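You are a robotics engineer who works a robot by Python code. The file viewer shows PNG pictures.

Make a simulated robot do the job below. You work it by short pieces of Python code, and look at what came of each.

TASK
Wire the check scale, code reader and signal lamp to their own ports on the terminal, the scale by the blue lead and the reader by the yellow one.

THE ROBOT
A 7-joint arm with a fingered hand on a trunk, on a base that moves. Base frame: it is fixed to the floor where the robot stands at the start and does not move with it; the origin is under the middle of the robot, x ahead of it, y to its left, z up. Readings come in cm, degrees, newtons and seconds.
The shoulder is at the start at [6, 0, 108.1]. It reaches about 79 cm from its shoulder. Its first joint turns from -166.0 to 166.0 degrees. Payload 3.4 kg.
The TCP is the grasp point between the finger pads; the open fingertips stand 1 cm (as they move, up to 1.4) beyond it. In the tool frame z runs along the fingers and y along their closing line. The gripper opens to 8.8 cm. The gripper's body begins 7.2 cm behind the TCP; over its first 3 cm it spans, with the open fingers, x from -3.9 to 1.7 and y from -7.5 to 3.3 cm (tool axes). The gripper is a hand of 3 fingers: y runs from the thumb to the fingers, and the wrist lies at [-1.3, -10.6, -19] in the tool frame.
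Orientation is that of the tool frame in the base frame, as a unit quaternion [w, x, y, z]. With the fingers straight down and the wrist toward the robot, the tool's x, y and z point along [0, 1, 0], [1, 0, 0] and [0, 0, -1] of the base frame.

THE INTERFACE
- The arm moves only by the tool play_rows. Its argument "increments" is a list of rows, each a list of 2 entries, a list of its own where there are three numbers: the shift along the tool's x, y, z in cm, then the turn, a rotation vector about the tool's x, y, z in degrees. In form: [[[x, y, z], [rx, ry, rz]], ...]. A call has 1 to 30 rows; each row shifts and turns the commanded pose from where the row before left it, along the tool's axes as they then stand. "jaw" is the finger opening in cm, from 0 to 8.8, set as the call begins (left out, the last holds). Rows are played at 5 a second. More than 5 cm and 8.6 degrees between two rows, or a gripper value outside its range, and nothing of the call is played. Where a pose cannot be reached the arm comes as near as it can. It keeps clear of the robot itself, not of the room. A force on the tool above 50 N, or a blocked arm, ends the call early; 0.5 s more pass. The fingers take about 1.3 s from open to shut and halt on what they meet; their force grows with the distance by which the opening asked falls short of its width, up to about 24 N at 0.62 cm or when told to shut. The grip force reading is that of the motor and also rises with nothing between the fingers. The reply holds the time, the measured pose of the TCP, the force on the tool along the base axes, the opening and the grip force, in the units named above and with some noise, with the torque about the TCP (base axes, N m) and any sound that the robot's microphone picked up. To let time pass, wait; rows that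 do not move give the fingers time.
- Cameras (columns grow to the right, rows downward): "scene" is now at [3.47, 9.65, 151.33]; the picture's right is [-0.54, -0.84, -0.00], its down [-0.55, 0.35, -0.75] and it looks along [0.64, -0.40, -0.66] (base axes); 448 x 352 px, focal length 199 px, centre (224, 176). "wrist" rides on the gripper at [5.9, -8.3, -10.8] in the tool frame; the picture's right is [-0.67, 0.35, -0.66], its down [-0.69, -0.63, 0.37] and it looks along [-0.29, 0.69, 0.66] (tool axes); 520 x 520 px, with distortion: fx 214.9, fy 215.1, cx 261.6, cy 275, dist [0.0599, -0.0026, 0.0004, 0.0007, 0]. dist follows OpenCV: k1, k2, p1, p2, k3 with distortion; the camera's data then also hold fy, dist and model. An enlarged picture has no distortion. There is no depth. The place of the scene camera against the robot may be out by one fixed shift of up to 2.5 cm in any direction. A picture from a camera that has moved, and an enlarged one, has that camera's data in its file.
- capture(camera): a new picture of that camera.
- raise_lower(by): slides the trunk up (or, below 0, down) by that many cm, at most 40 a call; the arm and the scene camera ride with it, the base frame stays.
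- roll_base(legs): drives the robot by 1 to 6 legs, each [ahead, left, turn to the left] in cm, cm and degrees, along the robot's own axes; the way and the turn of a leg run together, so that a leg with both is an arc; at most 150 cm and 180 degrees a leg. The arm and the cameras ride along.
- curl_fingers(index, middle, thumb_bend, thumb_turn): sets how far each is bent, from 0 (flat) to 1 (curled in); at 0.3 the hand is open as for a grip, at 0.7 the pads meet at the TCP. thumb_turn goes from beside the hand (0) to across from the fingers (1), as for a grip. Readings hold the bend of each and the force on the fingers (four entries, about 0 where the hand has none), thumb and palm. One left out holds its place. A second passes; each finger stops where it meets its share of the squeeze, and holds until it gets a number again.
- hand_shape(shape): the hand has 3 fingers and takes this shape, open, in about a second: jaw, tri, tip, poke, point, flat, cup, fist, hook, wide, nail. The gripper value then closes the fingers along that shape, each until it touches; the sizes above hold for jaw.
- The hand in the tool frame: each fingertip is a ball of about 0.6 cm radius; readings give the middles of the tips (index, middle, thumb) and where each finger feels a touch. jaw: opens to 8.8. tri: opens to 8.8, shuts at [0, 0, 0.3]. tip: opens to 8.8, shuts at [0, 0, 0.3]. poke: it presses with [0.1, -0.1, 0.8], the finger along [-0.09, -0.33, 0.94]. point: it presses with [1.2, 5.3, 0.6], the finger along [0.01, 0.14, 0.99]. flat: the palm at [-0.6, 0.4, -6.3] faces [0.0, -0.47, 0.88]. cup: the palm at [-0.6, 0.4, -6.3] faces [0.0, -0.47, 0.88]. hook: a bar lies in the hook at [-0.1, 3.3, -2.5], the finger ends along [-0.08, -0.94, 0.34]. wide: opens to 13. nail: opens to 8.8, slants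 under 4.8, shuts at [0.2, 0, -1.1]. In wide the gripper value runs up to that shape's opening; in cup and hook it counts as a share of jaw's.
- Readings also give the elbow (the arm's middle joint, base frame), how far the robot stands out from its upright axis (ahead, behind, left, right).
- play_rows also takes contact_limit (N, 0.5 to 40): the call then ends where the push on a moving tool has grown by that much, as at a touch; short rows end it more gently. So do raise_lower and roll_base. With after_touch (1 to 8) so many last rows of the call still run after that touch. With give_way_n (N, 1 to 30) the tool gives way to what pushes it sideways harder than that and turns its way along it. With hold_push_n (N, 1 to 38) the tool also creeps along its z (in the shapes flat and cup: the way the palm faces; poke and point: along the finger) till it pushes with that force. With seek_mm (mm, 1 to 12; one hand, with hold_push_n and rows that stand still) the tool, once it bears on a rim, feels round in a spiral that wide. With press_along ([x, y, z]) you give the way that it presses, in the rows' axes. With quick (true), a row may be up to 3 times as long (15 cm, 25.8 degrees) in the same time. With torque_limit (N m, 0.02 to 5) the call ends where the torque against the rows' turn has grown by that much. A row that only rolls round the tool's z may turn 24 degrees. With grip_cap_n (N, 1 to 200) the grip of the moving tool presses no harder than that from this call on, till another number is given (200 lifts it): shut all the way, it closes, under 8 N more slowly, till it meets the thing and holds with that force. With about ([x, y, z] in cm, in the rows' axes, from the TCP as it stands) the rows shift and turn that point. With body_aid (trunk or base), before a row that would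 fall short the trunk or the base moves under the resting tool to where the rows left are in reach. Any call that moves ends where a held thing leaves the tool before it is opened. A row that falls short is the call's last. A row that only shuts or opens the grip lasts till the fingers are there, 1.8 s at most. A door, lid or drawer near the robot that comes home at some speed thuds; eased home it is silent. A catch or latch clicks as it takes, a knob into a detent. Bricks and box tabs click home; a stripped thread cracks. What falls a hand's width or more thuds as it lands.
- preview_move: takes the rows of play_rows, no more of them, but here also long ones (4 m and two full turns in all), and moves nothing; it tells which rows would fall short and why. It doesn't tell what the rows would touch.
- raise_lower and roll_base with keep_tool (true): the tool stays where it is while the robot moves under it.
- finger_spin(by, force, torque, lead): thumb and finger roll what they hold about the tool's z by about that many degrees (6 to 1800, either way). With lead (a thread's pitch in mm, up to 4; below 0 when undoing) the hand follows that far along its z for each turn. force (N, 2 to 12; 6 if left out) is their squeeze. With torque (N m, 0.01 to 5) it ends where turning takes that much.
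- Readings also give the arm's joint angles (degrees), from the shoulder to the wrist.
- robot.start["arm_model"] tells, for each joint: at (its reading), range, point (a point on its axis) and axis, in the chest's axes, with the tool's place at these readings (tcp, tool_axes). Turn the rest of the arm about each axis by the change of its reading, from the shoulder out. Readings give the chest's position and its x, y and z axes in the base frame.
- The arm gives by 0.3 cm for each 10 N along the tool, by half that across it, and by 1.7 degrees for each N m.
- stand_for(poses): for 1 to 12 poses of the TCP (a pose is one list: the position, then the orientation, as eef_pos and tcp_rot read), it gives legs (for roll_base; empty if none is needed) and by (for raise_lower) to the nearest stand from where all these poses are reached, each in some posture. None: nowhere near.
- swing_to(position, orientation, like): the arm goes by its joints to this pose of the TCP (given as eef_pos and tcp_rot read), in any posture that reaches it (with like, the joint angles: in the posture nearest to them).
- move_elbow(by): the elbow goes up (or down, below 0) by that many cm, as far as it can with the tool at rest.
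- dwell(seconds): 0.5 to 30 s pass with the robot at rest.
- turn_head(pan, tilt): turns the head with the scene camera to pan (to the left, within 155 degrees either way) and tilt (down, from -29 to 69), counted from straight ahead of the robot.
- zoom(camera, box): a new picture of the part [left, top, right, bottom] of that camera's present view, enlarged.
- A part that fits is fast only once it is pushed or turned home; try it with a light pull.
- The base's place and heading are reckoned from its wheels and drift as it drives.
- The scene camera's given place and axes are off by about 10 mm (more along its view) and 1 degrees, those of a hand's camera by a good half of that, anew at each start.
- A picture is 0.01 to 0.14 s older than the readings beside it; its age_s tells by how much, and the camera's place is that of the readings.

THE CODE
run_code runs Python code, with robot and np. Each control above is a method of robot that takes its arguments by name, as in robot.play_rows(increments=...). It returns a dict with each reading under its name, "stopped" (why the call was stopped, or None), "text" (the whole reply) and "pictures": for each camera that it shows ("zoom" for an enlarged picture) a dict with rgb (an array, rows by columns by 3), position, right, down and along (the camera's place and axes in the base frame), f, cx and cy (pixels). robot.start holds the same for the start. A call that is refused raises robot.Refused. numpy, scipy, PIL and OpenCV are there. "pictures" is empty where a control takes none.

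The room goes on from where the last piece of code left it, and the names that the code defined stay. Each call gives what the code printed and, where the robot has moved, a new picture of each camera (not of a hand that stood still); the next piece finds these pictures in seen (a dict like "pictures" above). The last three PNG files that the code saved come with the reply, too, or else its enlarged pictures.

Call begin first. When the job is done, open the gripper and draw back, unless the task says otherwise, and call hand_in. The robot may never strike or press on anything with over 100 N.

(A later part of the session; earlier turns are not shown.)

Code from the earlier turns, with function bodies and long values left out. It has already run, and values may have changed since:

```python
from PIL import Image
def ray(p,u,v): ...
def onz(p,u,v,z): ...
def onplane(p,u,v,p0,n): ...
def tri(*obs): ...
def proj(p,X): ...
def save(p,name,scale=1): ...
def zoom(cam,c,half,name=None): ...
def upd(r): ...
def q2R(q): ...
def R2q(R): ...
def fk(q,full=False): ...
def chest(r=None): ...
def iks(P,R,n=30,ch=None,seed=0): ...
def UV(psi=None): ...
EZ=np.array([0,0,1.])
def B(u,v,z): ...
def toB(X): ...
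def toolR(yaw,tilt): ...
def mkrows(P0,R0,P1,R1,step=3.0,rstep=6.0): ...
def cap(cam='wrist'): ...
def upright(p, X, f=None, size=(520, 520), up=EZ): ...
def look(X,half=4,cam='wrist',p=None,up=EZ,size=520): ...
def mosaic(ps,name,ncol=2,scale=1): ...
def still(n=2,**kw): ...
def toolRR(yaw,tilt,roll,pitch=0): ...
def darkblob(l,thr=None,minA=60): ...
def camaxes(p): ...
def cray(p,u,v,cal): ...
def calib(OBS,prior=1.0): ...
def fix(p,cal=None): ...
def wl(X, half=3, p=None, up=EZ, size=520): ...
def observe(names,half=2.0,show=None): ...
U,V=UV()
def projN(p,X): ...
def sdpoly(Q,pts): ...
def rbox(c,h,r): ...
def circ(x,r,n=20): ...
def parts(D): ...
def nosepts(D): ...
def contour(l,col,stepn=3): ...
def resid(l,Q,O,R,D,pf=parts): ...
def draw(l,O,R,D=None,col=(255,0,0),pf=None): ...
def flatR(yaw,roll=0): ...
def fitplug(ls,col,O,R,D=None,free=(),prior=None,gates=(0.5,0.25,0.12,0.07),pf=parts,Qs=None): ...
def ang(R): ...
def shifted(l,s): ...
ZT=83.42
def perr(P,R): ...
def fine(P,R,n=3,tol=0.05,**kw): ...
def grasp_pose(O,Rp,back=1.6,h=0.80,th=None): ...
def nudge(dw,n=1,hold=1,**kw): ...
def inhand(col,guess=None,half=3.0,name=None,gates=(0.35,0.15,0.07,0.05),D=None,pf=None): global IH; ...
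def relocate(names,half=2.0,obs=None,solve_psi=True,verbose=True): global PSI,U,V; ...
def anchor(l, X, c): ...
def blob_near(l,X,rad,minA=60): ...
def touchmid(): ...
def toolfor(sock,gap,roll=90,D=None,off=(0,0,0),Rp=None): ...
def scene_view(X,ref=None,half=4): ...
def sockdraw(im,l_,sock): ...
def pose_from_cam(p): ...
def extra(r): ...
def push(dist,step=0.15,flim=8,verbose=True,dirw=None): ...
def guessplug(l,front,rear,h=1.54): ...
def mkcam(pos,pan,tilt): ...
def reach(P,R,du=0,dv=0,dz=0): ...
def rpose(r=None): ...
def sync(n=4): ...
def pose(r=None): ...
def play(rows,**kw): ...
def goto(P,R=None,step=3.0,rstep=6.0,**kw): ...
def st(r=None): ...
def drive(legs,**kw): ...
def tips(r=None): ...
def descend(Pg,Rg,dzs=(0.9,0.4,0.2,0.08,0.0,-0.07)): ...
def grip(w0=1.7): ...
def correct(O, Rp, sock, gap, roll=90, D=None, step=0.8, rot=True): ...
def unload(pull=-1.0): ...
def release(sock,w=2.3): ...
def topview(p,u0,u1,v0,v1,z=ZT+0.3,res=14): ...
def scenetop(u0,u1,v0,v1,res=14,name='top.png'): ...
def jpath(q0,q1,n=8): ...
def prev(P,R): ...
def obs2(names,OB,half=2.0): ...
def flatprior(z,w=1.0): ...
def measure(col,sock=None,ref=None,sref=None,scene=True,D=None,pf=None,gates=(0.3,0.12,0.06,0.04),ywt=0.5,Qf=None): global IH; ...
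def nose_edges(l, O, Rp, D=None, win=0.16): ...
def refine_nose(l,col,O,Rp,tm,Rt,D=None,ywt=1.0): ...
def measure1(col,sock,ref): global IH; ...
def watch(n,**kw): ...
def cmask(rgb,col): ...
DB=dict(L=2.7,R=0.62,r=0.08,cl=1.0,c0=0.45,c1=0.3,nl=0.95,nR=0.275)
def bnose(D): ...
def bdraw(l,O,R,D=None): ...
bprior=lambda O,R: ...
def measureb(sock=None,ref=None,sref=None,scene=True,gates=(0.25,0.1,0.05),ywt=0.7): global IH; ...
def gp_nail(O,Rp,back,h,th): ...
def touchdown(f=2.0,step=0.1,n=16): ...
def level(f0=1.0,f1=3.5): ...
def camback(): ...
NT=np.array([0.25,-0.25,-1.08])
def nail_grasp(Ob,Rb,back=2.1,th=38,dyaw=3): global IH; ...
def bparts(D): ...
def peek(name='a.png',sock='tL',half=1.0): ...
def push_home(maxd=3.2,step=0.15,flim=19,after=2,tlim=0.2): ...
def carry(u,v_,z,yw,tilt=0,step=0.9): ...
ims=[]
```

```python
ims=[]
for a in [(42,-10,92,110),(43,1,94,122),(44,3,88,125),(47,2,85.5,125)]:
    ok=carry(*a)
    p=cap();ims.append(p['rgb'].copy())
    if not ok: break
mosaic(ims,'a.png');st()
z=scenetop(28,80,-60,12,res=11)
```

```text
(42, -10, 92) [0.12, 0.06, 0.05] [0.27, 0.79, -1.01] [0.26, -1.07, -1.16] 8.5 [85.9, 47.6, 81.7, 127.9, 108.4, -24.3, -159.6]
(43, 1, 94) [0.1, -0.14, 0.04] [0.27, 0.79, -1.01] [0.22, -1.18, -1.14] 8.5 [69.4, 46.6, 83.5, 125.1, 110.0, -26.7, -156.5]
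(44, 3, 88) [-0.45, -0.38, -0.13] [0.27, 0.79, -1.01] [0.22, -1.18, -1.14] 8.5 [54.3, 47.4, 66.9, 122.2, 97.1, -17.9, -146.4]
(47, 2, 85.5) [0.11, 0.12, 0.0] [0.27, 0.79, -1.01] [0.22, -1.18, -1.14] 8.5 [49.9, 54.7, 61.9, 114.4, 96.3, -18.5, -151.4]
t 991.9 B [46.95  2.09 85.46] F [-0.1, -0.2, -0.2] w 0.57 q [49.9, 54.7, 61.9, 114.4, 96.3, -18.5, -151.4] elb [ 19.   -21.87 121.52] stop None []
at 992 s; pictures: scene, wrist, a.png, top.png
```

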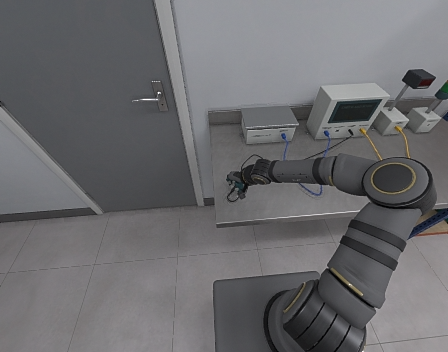

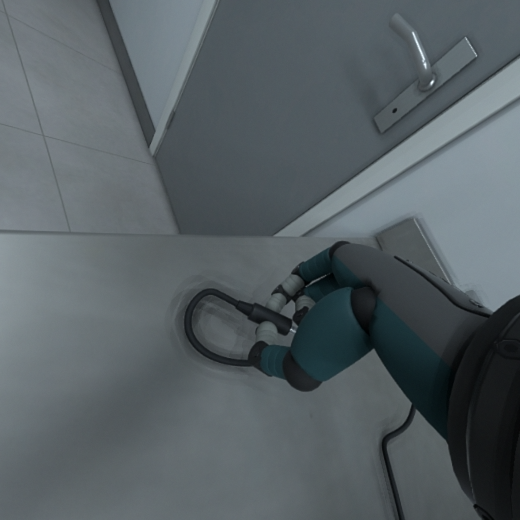

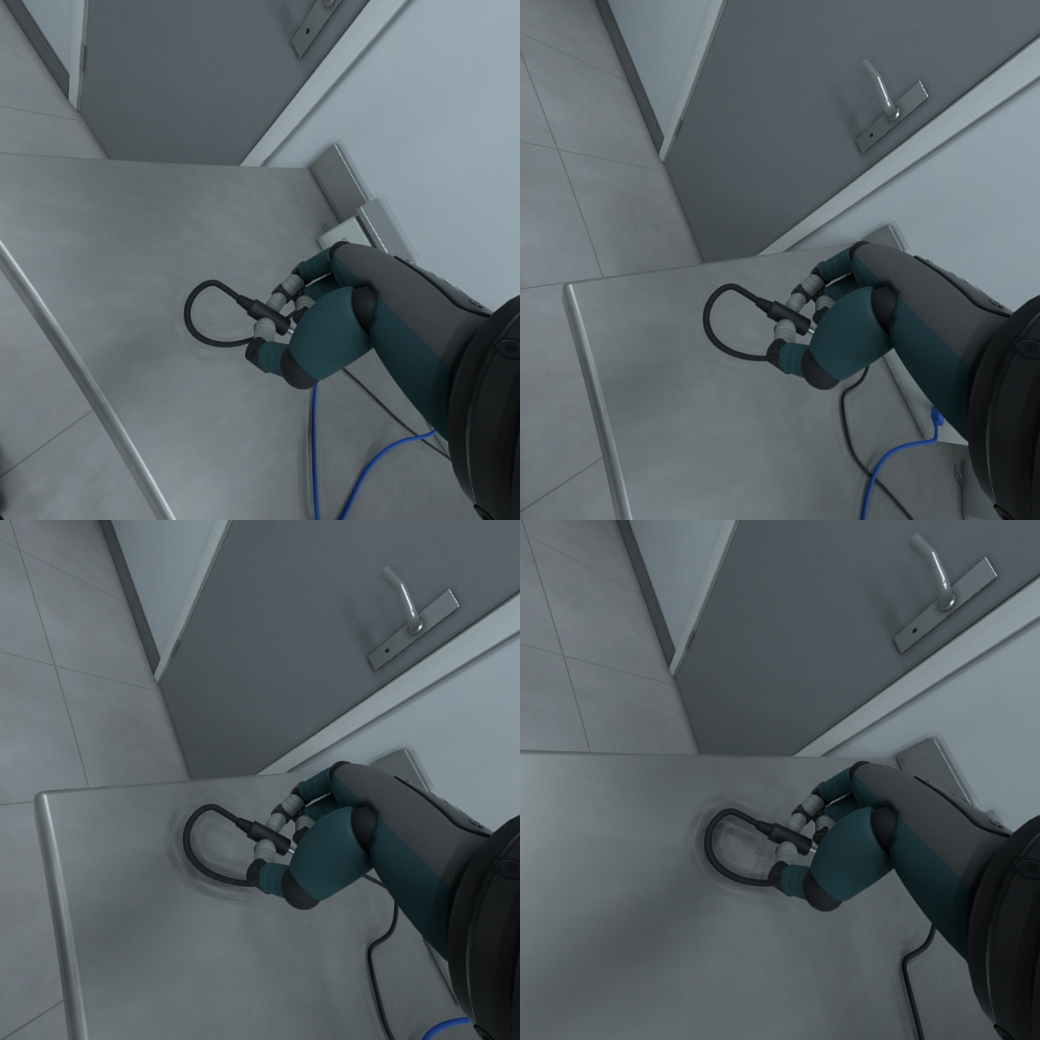

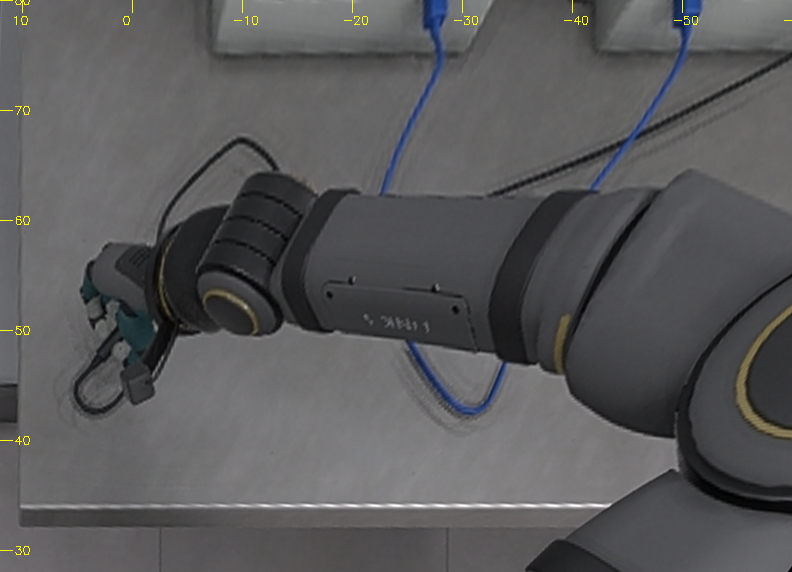

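```python
r=goto(B(47.8,2.3,ZT+0.1),toolR(125,0),step=0.5);r=still(2);print(r['mean force'],tips()[:,2]-ZT)
r=touchdown(f=1.2,step=0.1,n=9);print(r['mean force'],r['finger forces'],tips()[:,2]-ZT,toB(pose()[0]))
r=still(8,jaw=2.6);print(r['finger forces'],r['mean force'],r['width'],r.get('touch'))
p=cap();a=p['rgb'].copy()
r=nudge(3*EZ,6);r=still(5);print(r['finger forces'],r['mean force'])
p=cap();mosaic([a,p['rgb'].copy()],'a.png')
```

```text
[0.01, 0.01, 0.18] [1.36 5.06 1.31]
[-0.35, -0.68, 2.73] [8.8, 0.0, 0.0, 0.1, 9.1, 0.0] [0.83 4.53 0.78] [47.8   2.3  82.92]
[1.9, 0.0, 0.0, 0.1, 0.7, 0.1] [0.0, 0.1, 1.76] 2.75 [[0.53, 1.58, -0.57], None, [-0.12, -1.79, -0.55]]
[0.1, 0.0, 0.0, 0.0, 0.0, 0.1] [-0.13, -0.03, -0.14]
at 1006 s; pictures: scene, wrist, a.png
```

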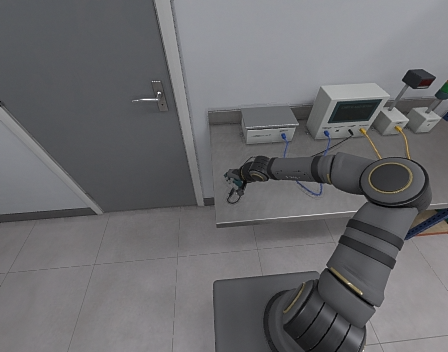

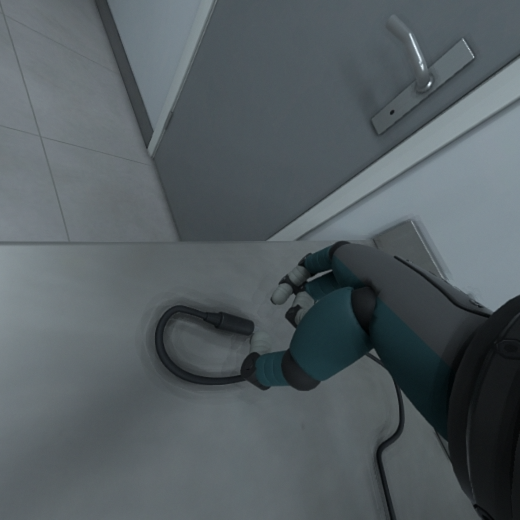

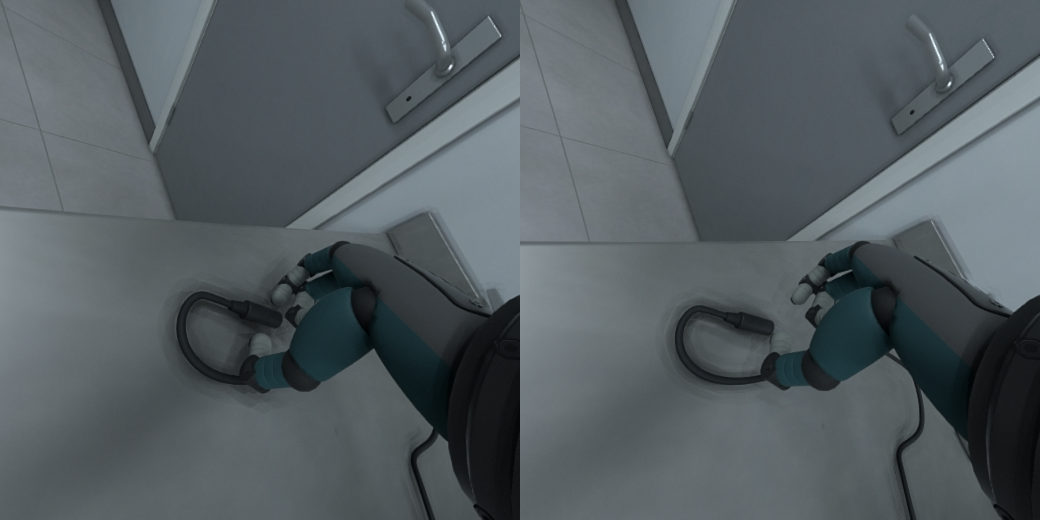

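```python
r=goto(B(47,2,95),toolR(125,0),step=2)
for yw in (80,35,-10,-50):
    r=goto(B(47,2,95),toolR(yw,0),step=2,rstep=7)
st()
z=scenetop(28,80,-60,12,res=11)
l=wl(B(47.5,2,ZT+0.6),7,up=U,size=600);save(l['rgb'],'a.png')
```

```text
t 1014.8 B [47.1   2.11 95.08] F [0.7, 0.6, -0.2] w 2.69 q [-1.5, 62.2, 39.0, 48.8, 138.5, -114.5, -10.8] elb [ 26.45  -4.31 117.69] stop None []
at 1015 s; pictures: scene, wrist, top.png, a.png
```

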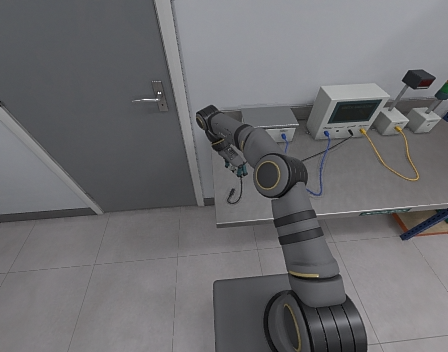

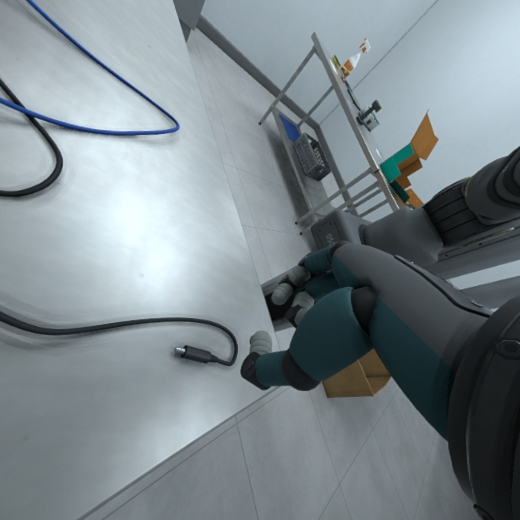

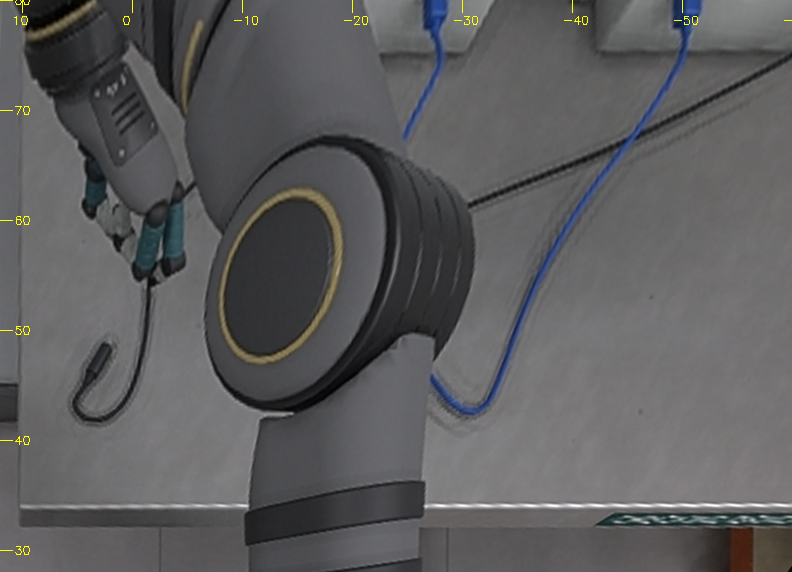

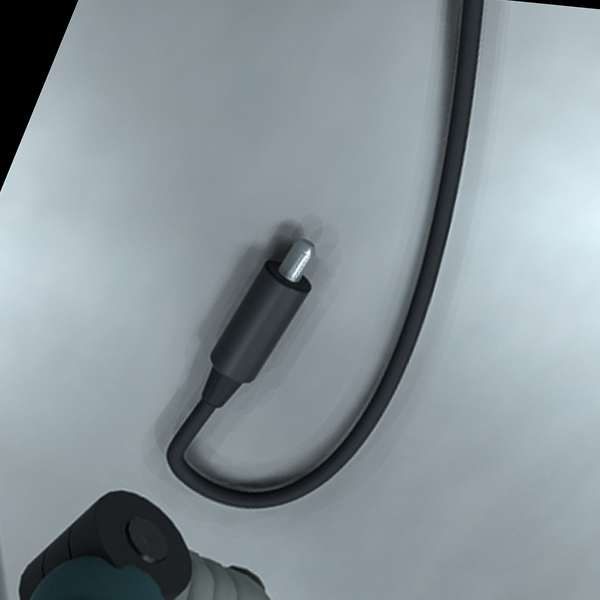

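```python
l=wl(B(47.5,2.5,ZT+0.6),3,up=U,size=600)
o,d=ray(l,300,300)
Ob,Rb,_,inf=fitplug([l],'black',B(48.0,2.2,ZT+0.62),flatR(-28),D=DB,pf=bparts,prior=bprior,gates=(0.8,0.4,0.2,0.1,0.05))
print(toB(Ob),ang(Rb),inf);save(bdraw(l,Ob,Rb),'m.png')
P0=pose()[0];drive([[7,0,0]]);
r=goto(P0,toolR(-90,0),step=2,rstep=7)
for yw in (-130,-170,-205):
    prev(P0,toolR(yw,0))
    r=goto(P0,toolR(yw,0),step=2,rstep=7);st()
```

```text
[48.17  2.29 84.04] [-29.41   0.19  26.41] [(233, 0.012)]
base [2.67, -6.87, -6.2] [  3.46  -6.65 107.84] None []
['every row is in reach']
t 1021.0 B [47.    1.97 95.04] F [0.4, -0.1, -0.8] w 2.69 q [39.3, 59.6, 69.2, 84.6, 159.2, -87.2, 69.3] elb [ 29.05 -18.89 119.99] stop None []
['every row is in reach']
t 1022.8 B [47.01  1.95 95.04] F [-0.7, -0.1, 0.1] w 2.69 q [59.6, 67.9, 85.6, 103.0, 145.9, -64.7, 109.9] elb [ 24.45 -25.75 117.43] stop None []
['every row is in reach']
t 1024.5 B [46.99  2.   94.96] F [-0.4, -0.5, 0.2] w 2.69 q [71.2, 55.6, 86.5, 120.0, 141.7, -38.2, 143.8] elb [ 19.67 -26.06 122.22] stop None []
at 1024 s; pictures: scene, wrist, m.png
```

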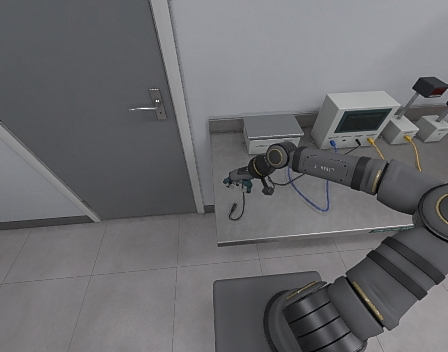

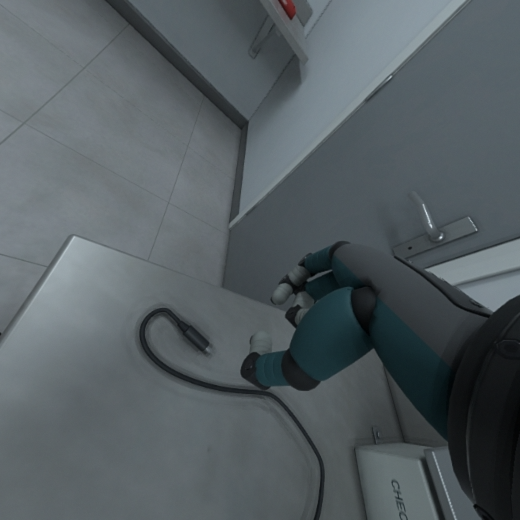

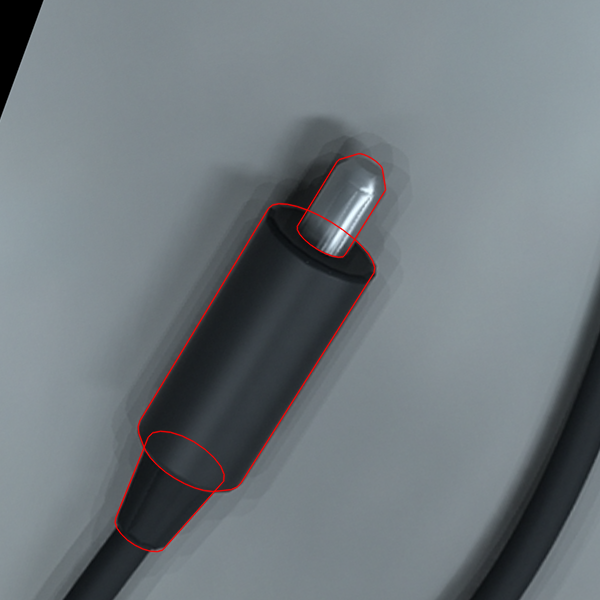

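```python
Rg=toolR(ang(Rb)[0]-177,0);C=Ob-1.5*Rb[:,0]
r=goto(C-Rg@NT+4*EZ,Rg,step=1.5);r=still(4,jaw=2.4);st()
l=wl(C,3,up=U,size=600)
Ob,Rb,_,inf=fitplug([l],'black',Ob,Rb,D=DB,pf=bparts,prior=bprior,gates=(0.5,0.25,0.1,0.05))
print(toB(Ob),ang(Rb),inf);save(bdraw(l,Ob,Rb),'m.png')
prev(C-Rg@NT,Rg)
```

```text
t 1027.2 B [47.11  3.15 86.98] F [-0.1, -0.5, 0.8] w 2.32 q [61.5, 58.3, 71.0, 121.2, 133.4, -25.1, 146.9] elb [ 22.92 -25.31 120.88] stop None []
[48.27  2.18 84.  ] [-29.38   0.32  14.04] [(235, 0.01)]
['every row is in reach']
at 1027 s; pictures: scene, wrist, m.png
```

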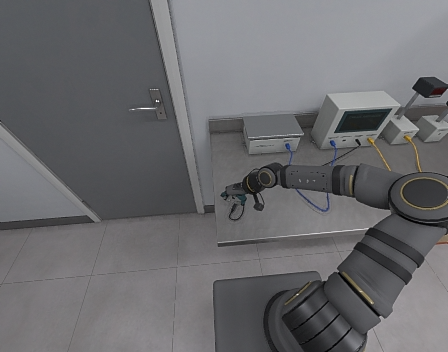

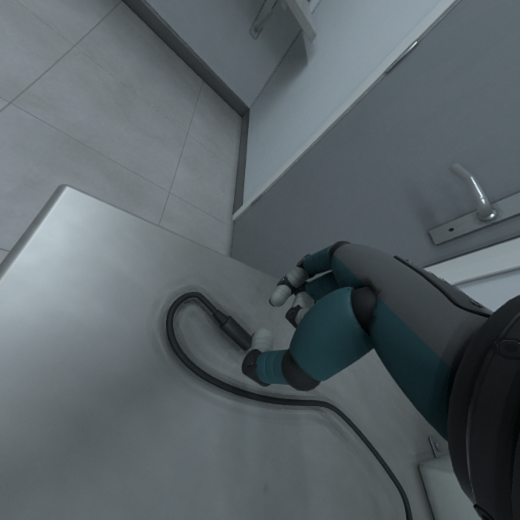

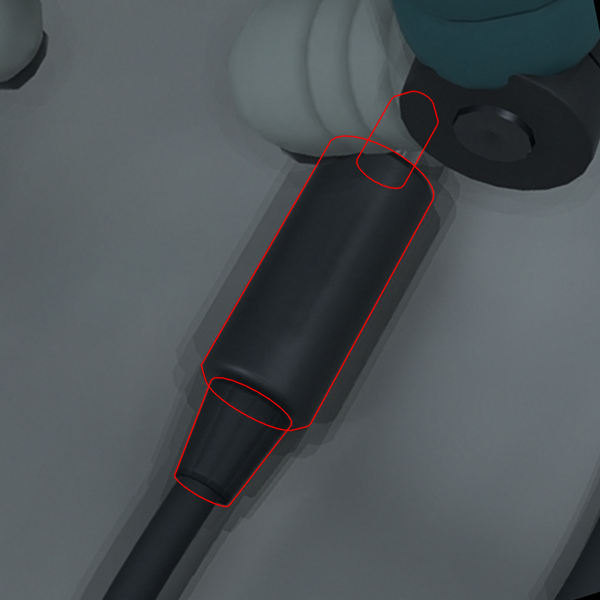

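```python
nail_grasp(Ob,Rb,back=1.5,th=0,dyaw=-177);st()
```

```text
0.9 [-0.22, -0.19, 0.04] [0.0, 0.0, 0.0, 0.0, 0.0, 0.1] [1.37 4.3  1.39] None
0.6 [-0.21, -0.35, -0.02] [0.0, 0.1, 0.0, 0.0, 0.0, 0.0] [1.21 4.14 1.23] None
0.45 [-0.18, 0.41, 0.0] [0.1, 0.0, 0.0, 0.1, 0.0, 0.0] [1.1  4.03 1.12] None
0.33 [0.06, 0.09, 0.04] [0.1, 0.0, 0.0, 0.1, 0.1, 0.0] [1.   3.93 1.02] None
0.24 [0.04, 0.06, -0.07] [0.1, 0.0, 0.0, 0.1, 0.0, 0.1] [0.97 3.9  0.99] None
0.16 [-0.07, -0.16, 0.21] [0.1, 0.1, 0.1, 0.1, 0.0, 0.1] [0.73 3.66 0.75] None
light [[0.31, 0.74, -0.99], [-0.66, -0.36, -4.22], [0.14, -1.4, -1.11]] [1.5, 0.0, 0.1, 0.0, 1.5, 0.0] [-0.12, -0.04, 0.15] [0.66 3.89 0.78]
[2.4, 0.0, 0.0, 0.0, 2.2, 0.1] [0.29, 0.04, 1.55] [0.67 3.9  0.79]
[3.6, 0.0, 0.0, 0.0, 2.4, 0.1] [0.31, 0.53, 3.28] [0.65 3.88 0.77]
[4.3, 0.1, 0.1, 0.1, 4.8, 0.0] [-0.61, -0.28, 5.5] [0.72 3.85 0.74]
firm [[0.37, 0.6, -1.05], [-0.68, -0.22, -4.82], [0.23, -1.34, -1.16]] [10.3, 0.0, 0.1, 0.1, 6.4, 0.0] [[0.37, 0.62, -0.9], None, [0.2, -0.84, -1.24]] [-0.04, 0.34, 4.49] [0.61 4.38 0.72]
[[0.33, 0.65, -0.97], [-0.68, -0.22, -4.82], [0.23, -1.34, -1.16]] [5.8, 0.1, 0.0, 0.0, 5.8, 0.0] [[0.32, 0.38, -1.07], None, [0.21, -0.79, -1.2]]
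t 1041.9 B [47.31  3.04 83.84] F [-0.3, 0.0, 0.5] w 0.71 q [58.0, 60.6, 65.0, 120.2, 130.8, -21.0, 146.5] elb [ 24.06 -25.23 119.59] stop None []
at 1042 s; pictures: scene, wrist
```

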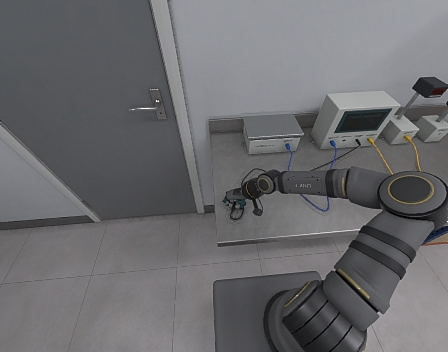

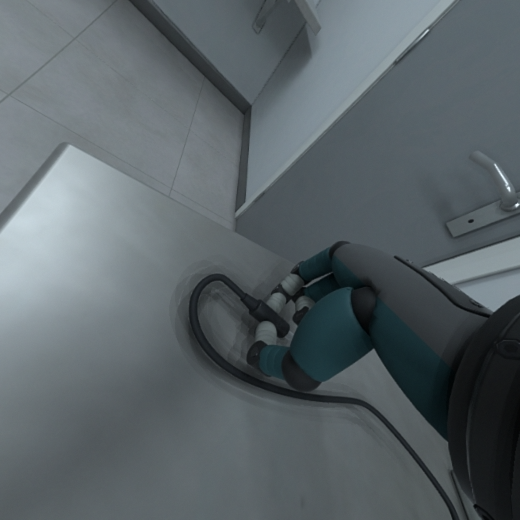

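```python
r=still(4,grip_cap_n=9);print(r['finger forces'],r['fingertips'])
ims=[]
for a in [(47,3,90,-206),(47,2,102,-190),(46,1,103,-130),(45,0,103,-70),(44,0,103,-10)]:
    ok=carry(*a)
    p=cap();ims.append(p['rgb'].copy())
    if not ok: break
mosaic(ims[1:],'a.png');st()
```

```text
[7.9, 0.1, 0.0, 0.0, 7.8, 0.0] [[0.33, 0.65, -0.97], [-0.68, -0.22, -4.82], [0.23, -1.34, -1.16]]
(47, 3, 90) [0.11, -0.02, -0.04] [0.33, 0.65, -0.97] [0.23, -1.34, -1.16] 7.8 [65.0, 56.0, 76.8, 121.9, 137.0, -28.9, 146.5]
(47, 2, 102) [0.02, -0.04, 0.24] [0.45, 0.69, -0.98] [0.1, -1.36, -1.19] 7.7 [68.5, 62.1, 97.6, 108.3, 144.7, -60.3, 133.8]
(46, 1, 103) [0.15, 0.03, 0.02] [0.45, 0.69, -0.98] [0.23, -1.33, -1.17] 7.8 [45.0, 71.4, 96.1, 82.2, 145.3, -103.0, 86.3]
(45, 0, 103) [-0.25, -0.01, -0.48] [0.45, 0.69, -0.98] [0.34, -1.33, -1.07] 7.8 [25.3, 46.2, 64.0, 78.7, 150.7, -115.2, 19.4]
(44, 0, 103) [0.37, 0.05, -0.06] [0.45, 0.69, -0.98] [0.34, -1.33, -1.07] 7.8 [29.2, 30.6, 70.0, 101.3, 130.9, -102.5, -30.0]
t 1064.3 B [ 43.93  -0.01 102.93] F [0.1, 0.2, -0.5] w 0.57 q [29.2, 30.6, 70.0, 101.3, 130.9, -102.5, -30.0] elb [ 23.19 -10.94 129.64] stop None []
at 1064 s; pictures: scene, wrist, a.png
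```

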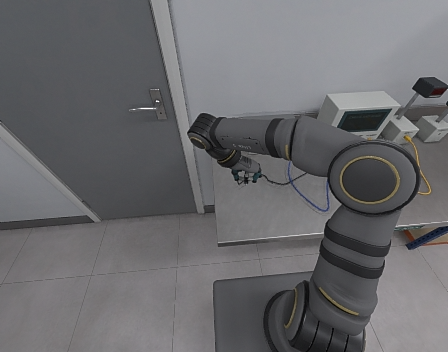

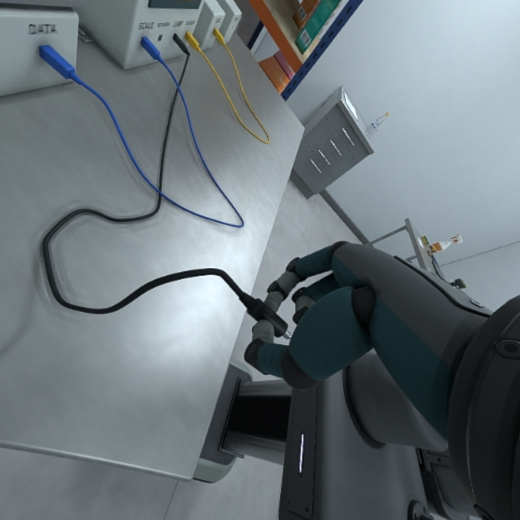

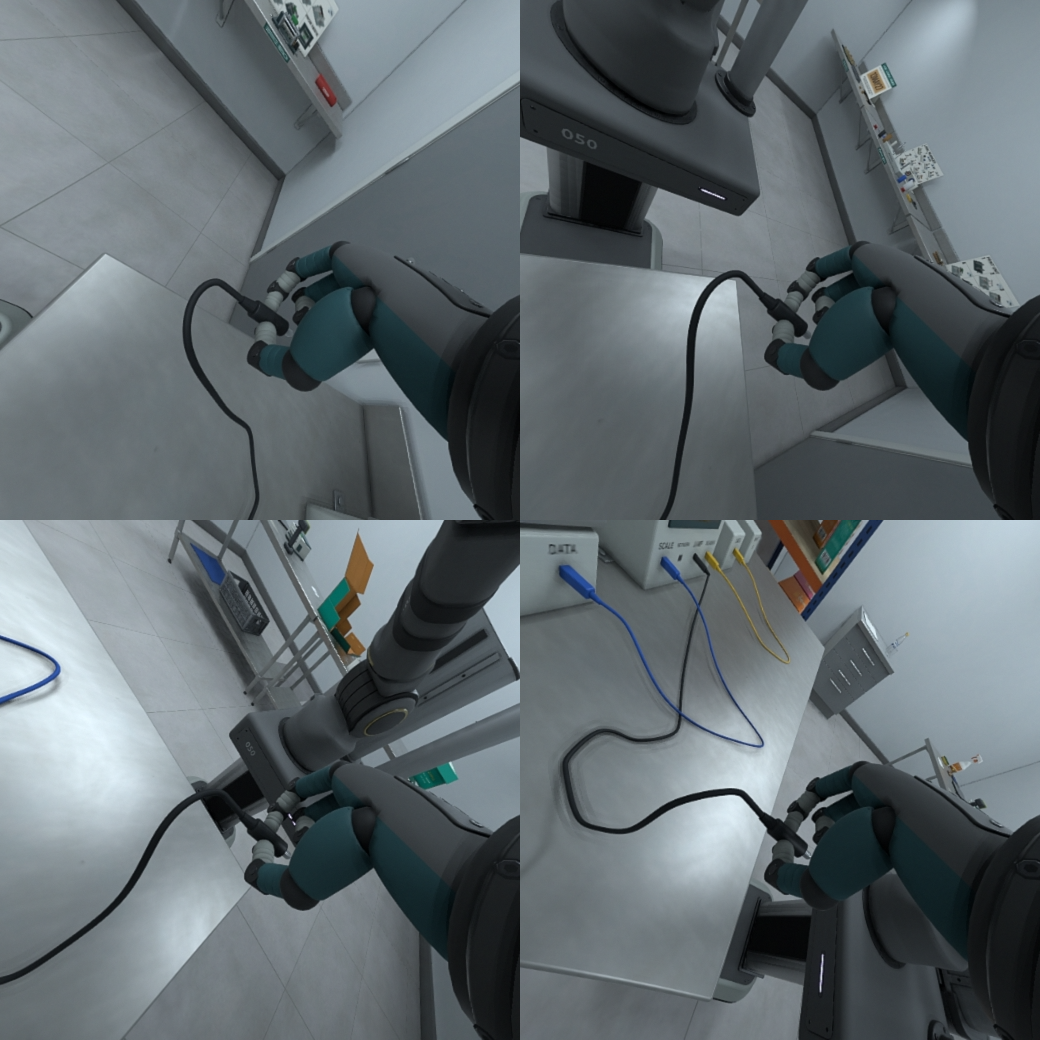

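```python
ok=carry(46,0,101,40)
drive([[-6,0,0]])
for a in [(39,-2,97,75),(38,-10,91,90),(37.5,-19,87,90)]:
    ok=carry(*a)
    if not ok: break
st();z=scenetop(28,80,-75,12,res=11)
```

```text
(46, 0, 101) [-0.38, -0.17, -0.06] [0.45, 0.69, -0.98] [0.34, -1.33, -1.07] 7.7 [55.7, 25.0, 91.9, 121.5, 113.7, -74.2, -65.4]
base [-3.24, -6.4, -6.1] [ -2.69  -6.53 108.13] None []
(39, -2, 97) [-0.3, -0.33, -0.01] [0.45, 0.69, -0.98] [0.34, -1.33, -1.07] 7.6 [80.4, 39.7, 104.1, 138.6, 92.1, -54.2, -89.0]
(38, -10, 91) [0.12, 0.03, -0.57] [0.45, 0.69, -0.98] [0.24, -1.31, -1.2] 7.7 [95.7, 48.4, 89.8, 143.9, 75.6, -34.7, -110.1]
(37.5, -19, 87) [-0.13, 0.01, -0.55] [0.45, 0.69, -0.98] [0.24, -1.31, -1.2] 7.7 [102.0, 51.5, 75.2, 137.6, 72.8, -23.2, -126.2]
t 1081.4 B [ 37.49 -19.18  87.  ] F [0.1, 0.0, 0.7] w 0.57 q [102.0, 51.5, 75.2, 137.6, 72.8, -23.2, -126.2] elb [  2.1  -27.53 123.62] stop None []
at 1081 s; pictures: scene, wrist, top.png
```

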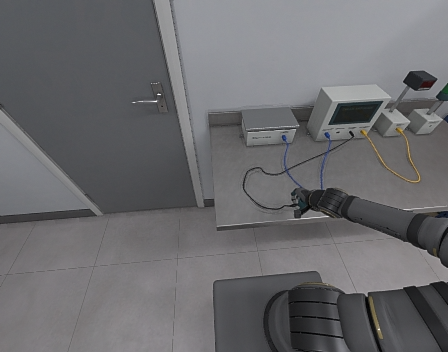

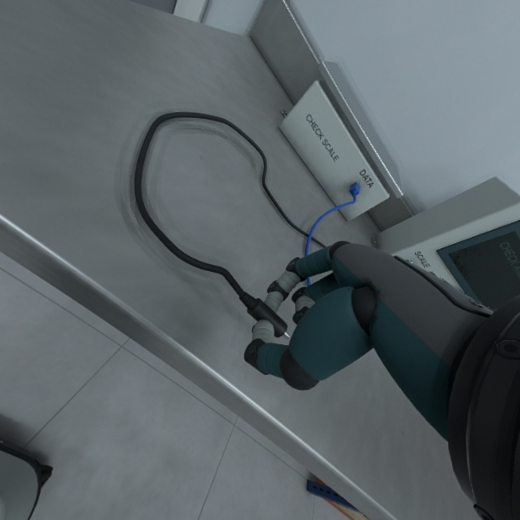

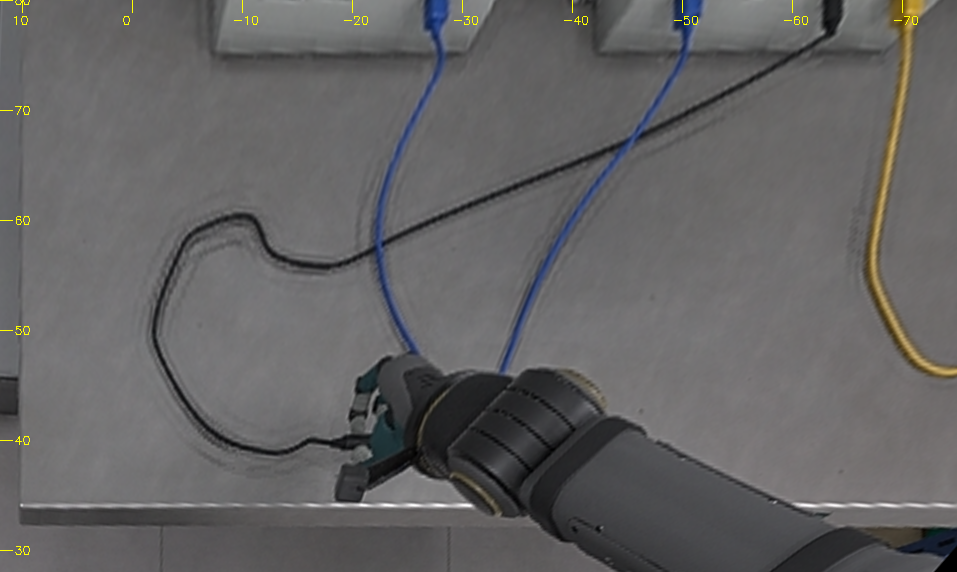

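```python
ok=carry(37,-24,84.3,90)
ims=[]
for i in range(2):
    r=drive([[0,-12,0]]);r=still(2);print(toB(rpose()[0]),r['mean force'],r['finger forces'][0],tips()[:,2]-ZT)
    p=cap();ims.append(p['rgb'].copy())
    if np.linalg.norm(r['mean force'])>1.5 or r['finger forces'][0]<3: break
mosaic(ims,'a.png');z=scenetop(28,80,-85,2,res=11)
```

```text
(37, -24, 84.3) [-0.87, -0.11, -0.04] [0.27, 0.64, -1.0] [0.58, -1.15, -1.11] 8.2 [101.8, 53.9, 66.2, 131.2, 75.8, -17.0, -137.8]
base [-4.15, -18.06, -6.2] [ -2.49 -18.55 107.91] None []
[ 36.96 -36.25  84.26] [-0.05, -0.17, 0.26] 8.4 [1.85 5.66 1.94]
base [-5.44, -29.87, -6.1] [ -2.72 -30.66 107.91] None []
[ 36.99 -48.2   84.3 ] [0.07, 0.31, -0.13] 8.3 [1.89 5.7  1.98]
at 1092 s; pictures: scene, wrist, a.png, top.png
```

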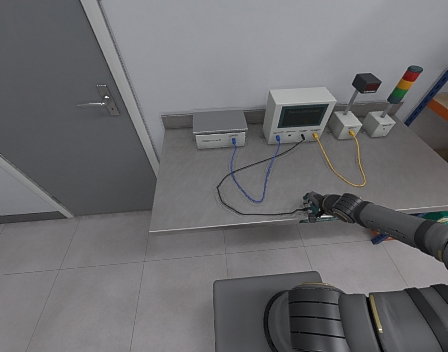

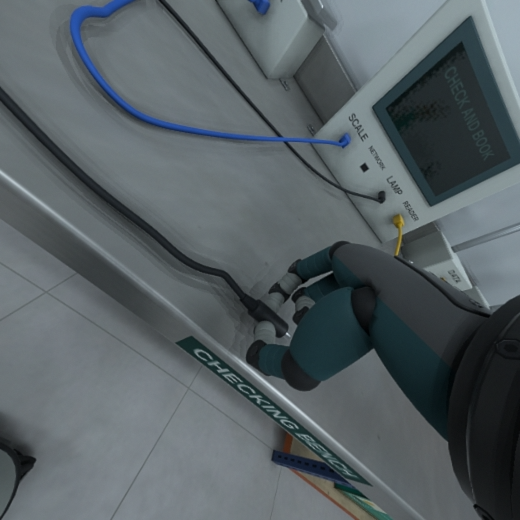

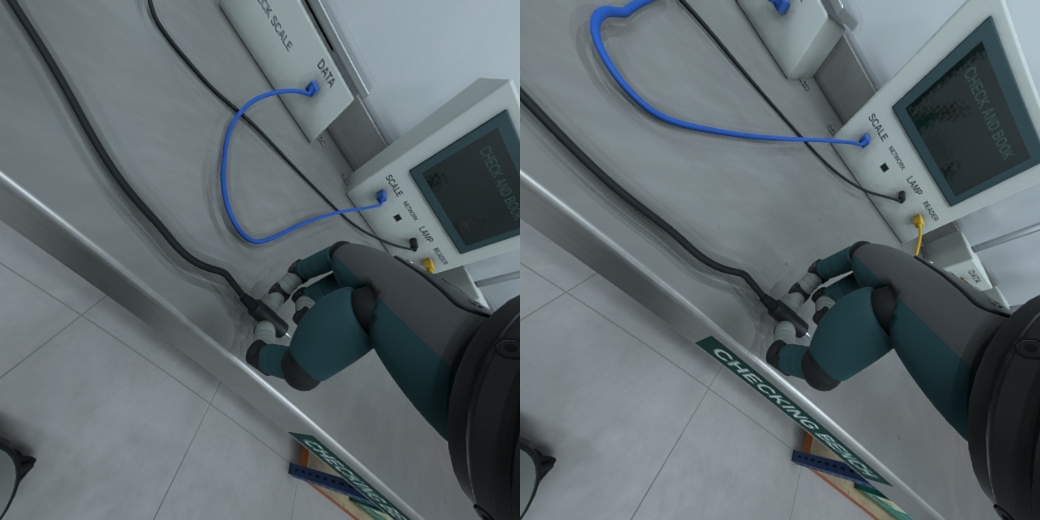

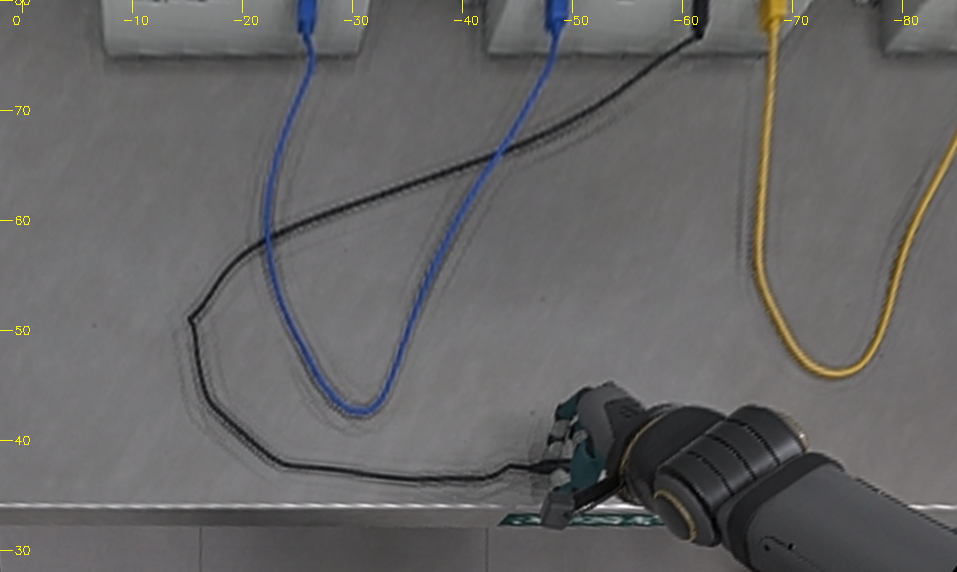

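```python
ims=[]
for i in range(3):
    r=drive([[0,-10,0]]);r=still(2);print(toB(rpose()[0]),r['mean force'],r['finger forces'][0],tips()[:,2]-ZT)
    z=scenetop(30,78,-70,-10,res=8,name='t.png');ims.append(np.array(Image.open('t.png')))
    if np.linalg.norm(r['mean force'])>1.5 or r['finger forces'][0]<3: break
save(np.hstack(ims),'a.png')
```

```text
base [-6.69, -39.76, -5.7] [ -2.84 -40.72 108.01] None []
[ 36.74 -58.38  84.22] [-0.21, 0.43, -0.32] 8.2 [1.81 5.62 1.87]
base [-7.69, -50.02, -5.7] [ -2.83 -50.69 107.86] None []
[ 36.8  -68.31  84.27] [0.54, -0.28, 0.02] 9.3 [1.78 5.67 1.92]
base [-8.35, -60.25, -6.0] [ -2.96 -60.7  107.89] None []
[ 36.75 -78.47  84.34] [-0.08, -0.35, -0.25] 9.0 [1.85 5.74 2.  ]
at 1102 s; pictures: scene, wrist, t.png, a.png
```

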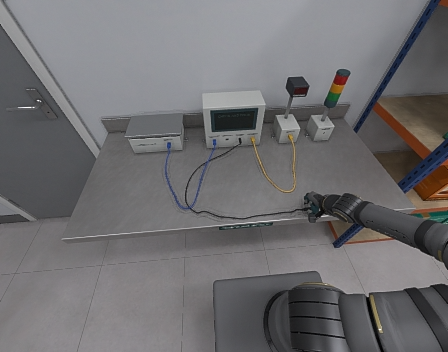

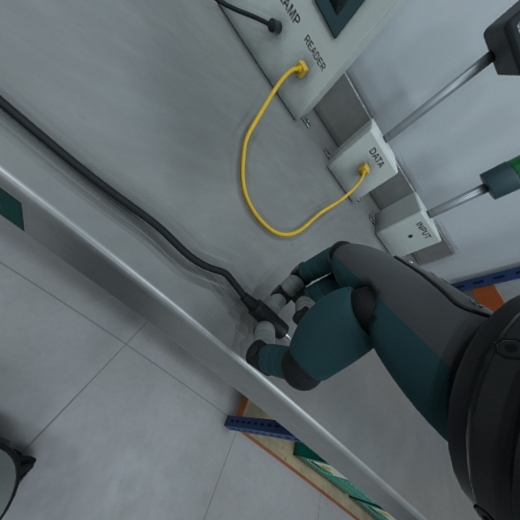

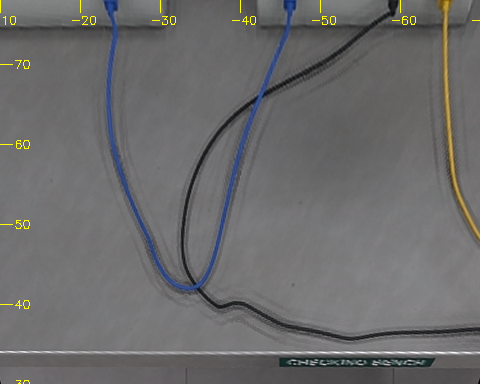

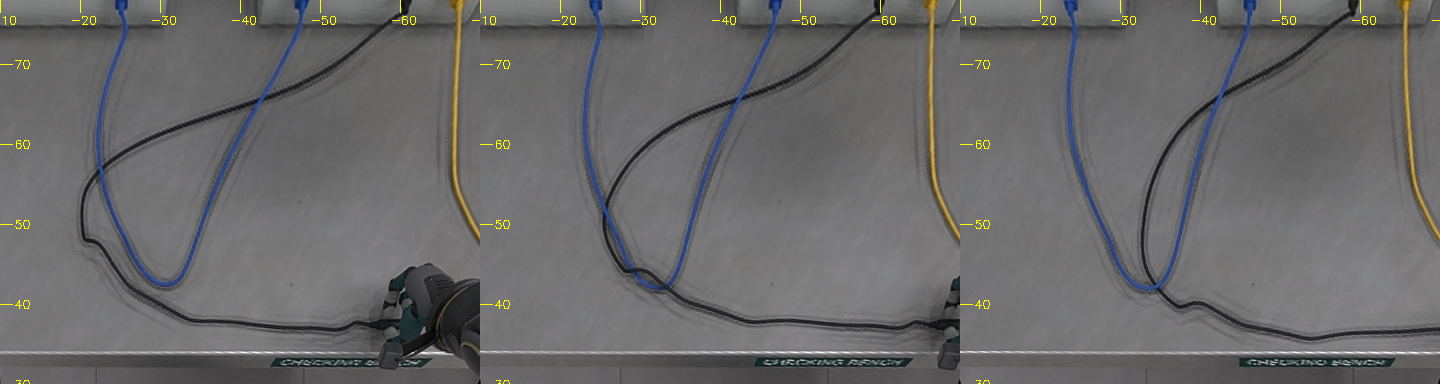

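```python
ims=[]
for i in range(2):
    r=drive([[0,-11,0]]);r=still(2);print(toB(rpose()[0]),r['mean force'],r['finger forces'][0],tips()[:,2]-ZT)
    if np.linalg.norm(r['mean force'])>1.5 or r['finger forces'][0]<3: break
robot.turn_head(pan=0,tilt=50)
z=scenetop(28,85,-130,-15,res=9)
```

```text
base [-10.01, -71.21, -6.0] [ -3.06 -71.81 107.93] None []
[ 36.62 -89.46  84.16] [0.44, 0.14, -0.09] 8.8 [1.67 5.56 1.95]
base [-10.81, -82.15, -6.0] [ -3.14 -82.81 107.89] None []
[  36.51 -100.25   84.25] [0.1, 0.38, 0.28] 8.7 [1.76 5.65 1.92]
at 1109 s; pictures: scene, wrist, top.png
```

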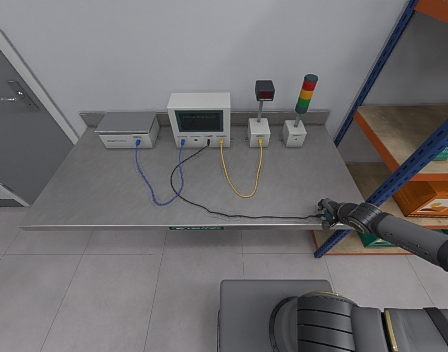

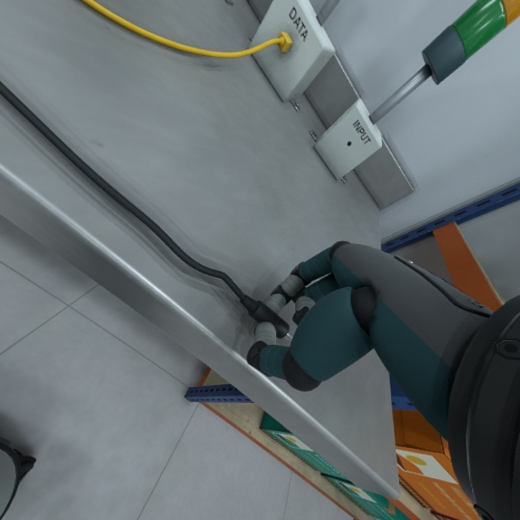

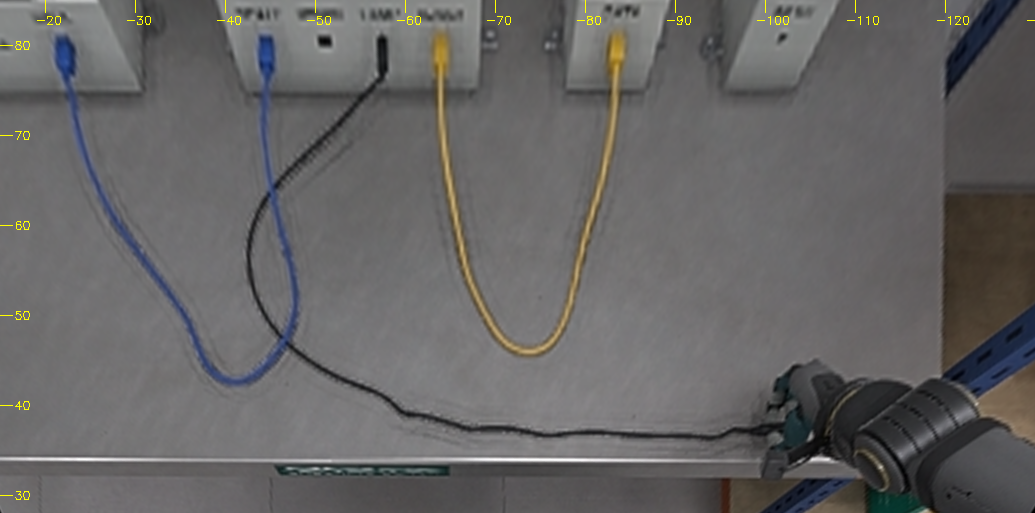

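```python
ok=carry(40,-101,92,90)
ok=carry(47,-102,93,100)
P0=pose()[0]
r=drive([[8,0,0]]);r=still(2);print(toB(rpose()[0]),r['mean force'],r['finger forces'][0])
st()
z=scenetop(28,85,-130,-15,res=9)
```

```text
(40, -101, 92) [-0.11, 0.31, 0.04] [0.31, 0.73, -0.93] [0.09, -1.3, -1.09] 8.5 [104.3, 52.5, 80.9, 124.0, 107.3, -27.5, -162.1]
  off by 0.81 cm 1.9 deg ['out of reach, approached as far as the arm can: row 8 (row 8: joint 7 at its end (1 is at the shoulder); short by 1.0 cm and 2.0 degrees)']
(47, -102, 93) [-0.13, 0.09, -0.33] [0.31, 0.73, -0.93] [0.09, -1.3, -1.09] 8.0 [92.4, 91.0, 97.1, 107.4, 86.5, -60.1, -172.5]
base [-2.73, -83.22, -6.0] [  4.85 -82.77 107.78] None []
[  54.07 -101.92   92.88] [0.18, 0.41, 0.04] 7.9
t 1118.6 B [  54.07 -101.92   92.88] F [-0.4, -0.3, -1.0] w 0.55 q [92.1, 90.8, 97.2, 107.0, 86.8, -60.4, -172.6] elb [  13.33 -109.11  107.97] stop None []
at 1119 s; pictures: scene, wrist, top.png
```

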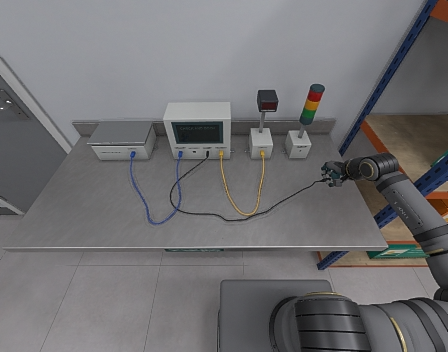

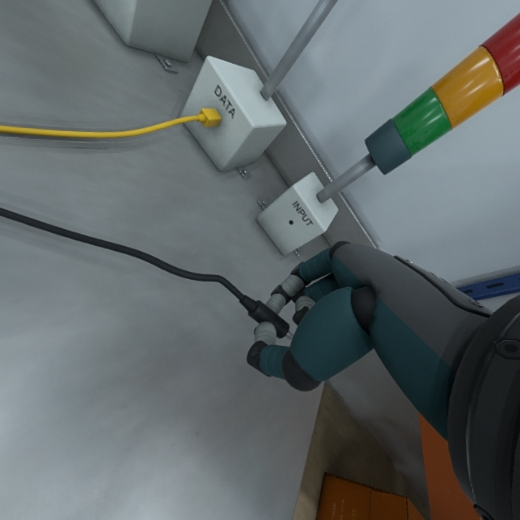

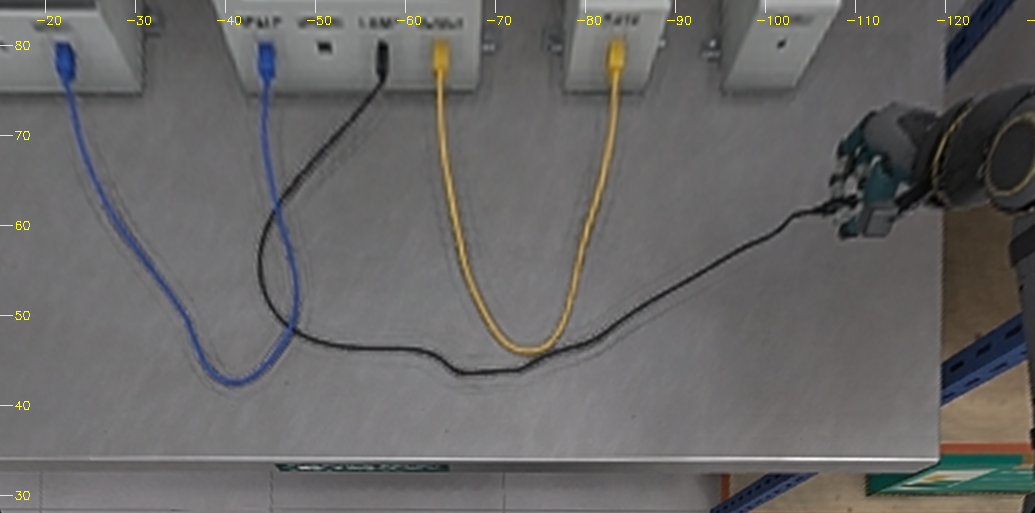

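```python
sync()
r=upd(robot.move_elbow(by=15));st();sync()
prev(B(56,-98,84),toolR(110,0))
prev(B(56,-98,84),toolR(100,0))
```

```text
t 1120.7 B [  54.07 -101.91   92.88] F [0.1, -0.2, 0.0] w 0.55 q [92.6, 85.5, 94.1, 107.0, 90.9, -56.0, -172.4] elb [  13.07 -109.31  110.26] stop None ['out of reach, approached as far as the arm can: row 1']
['would fall short: row 1, 2 (row 1: joint 7 at its end (1 is at the shoulder); short by 4.6 cm and 6.0 degrees; another posture of the arm reaches the last pose; with body_aid the robot looks for a place from which the rows are in reach)']
['every row is in reach']
at 1122 s; pictures: scene, wrist
```

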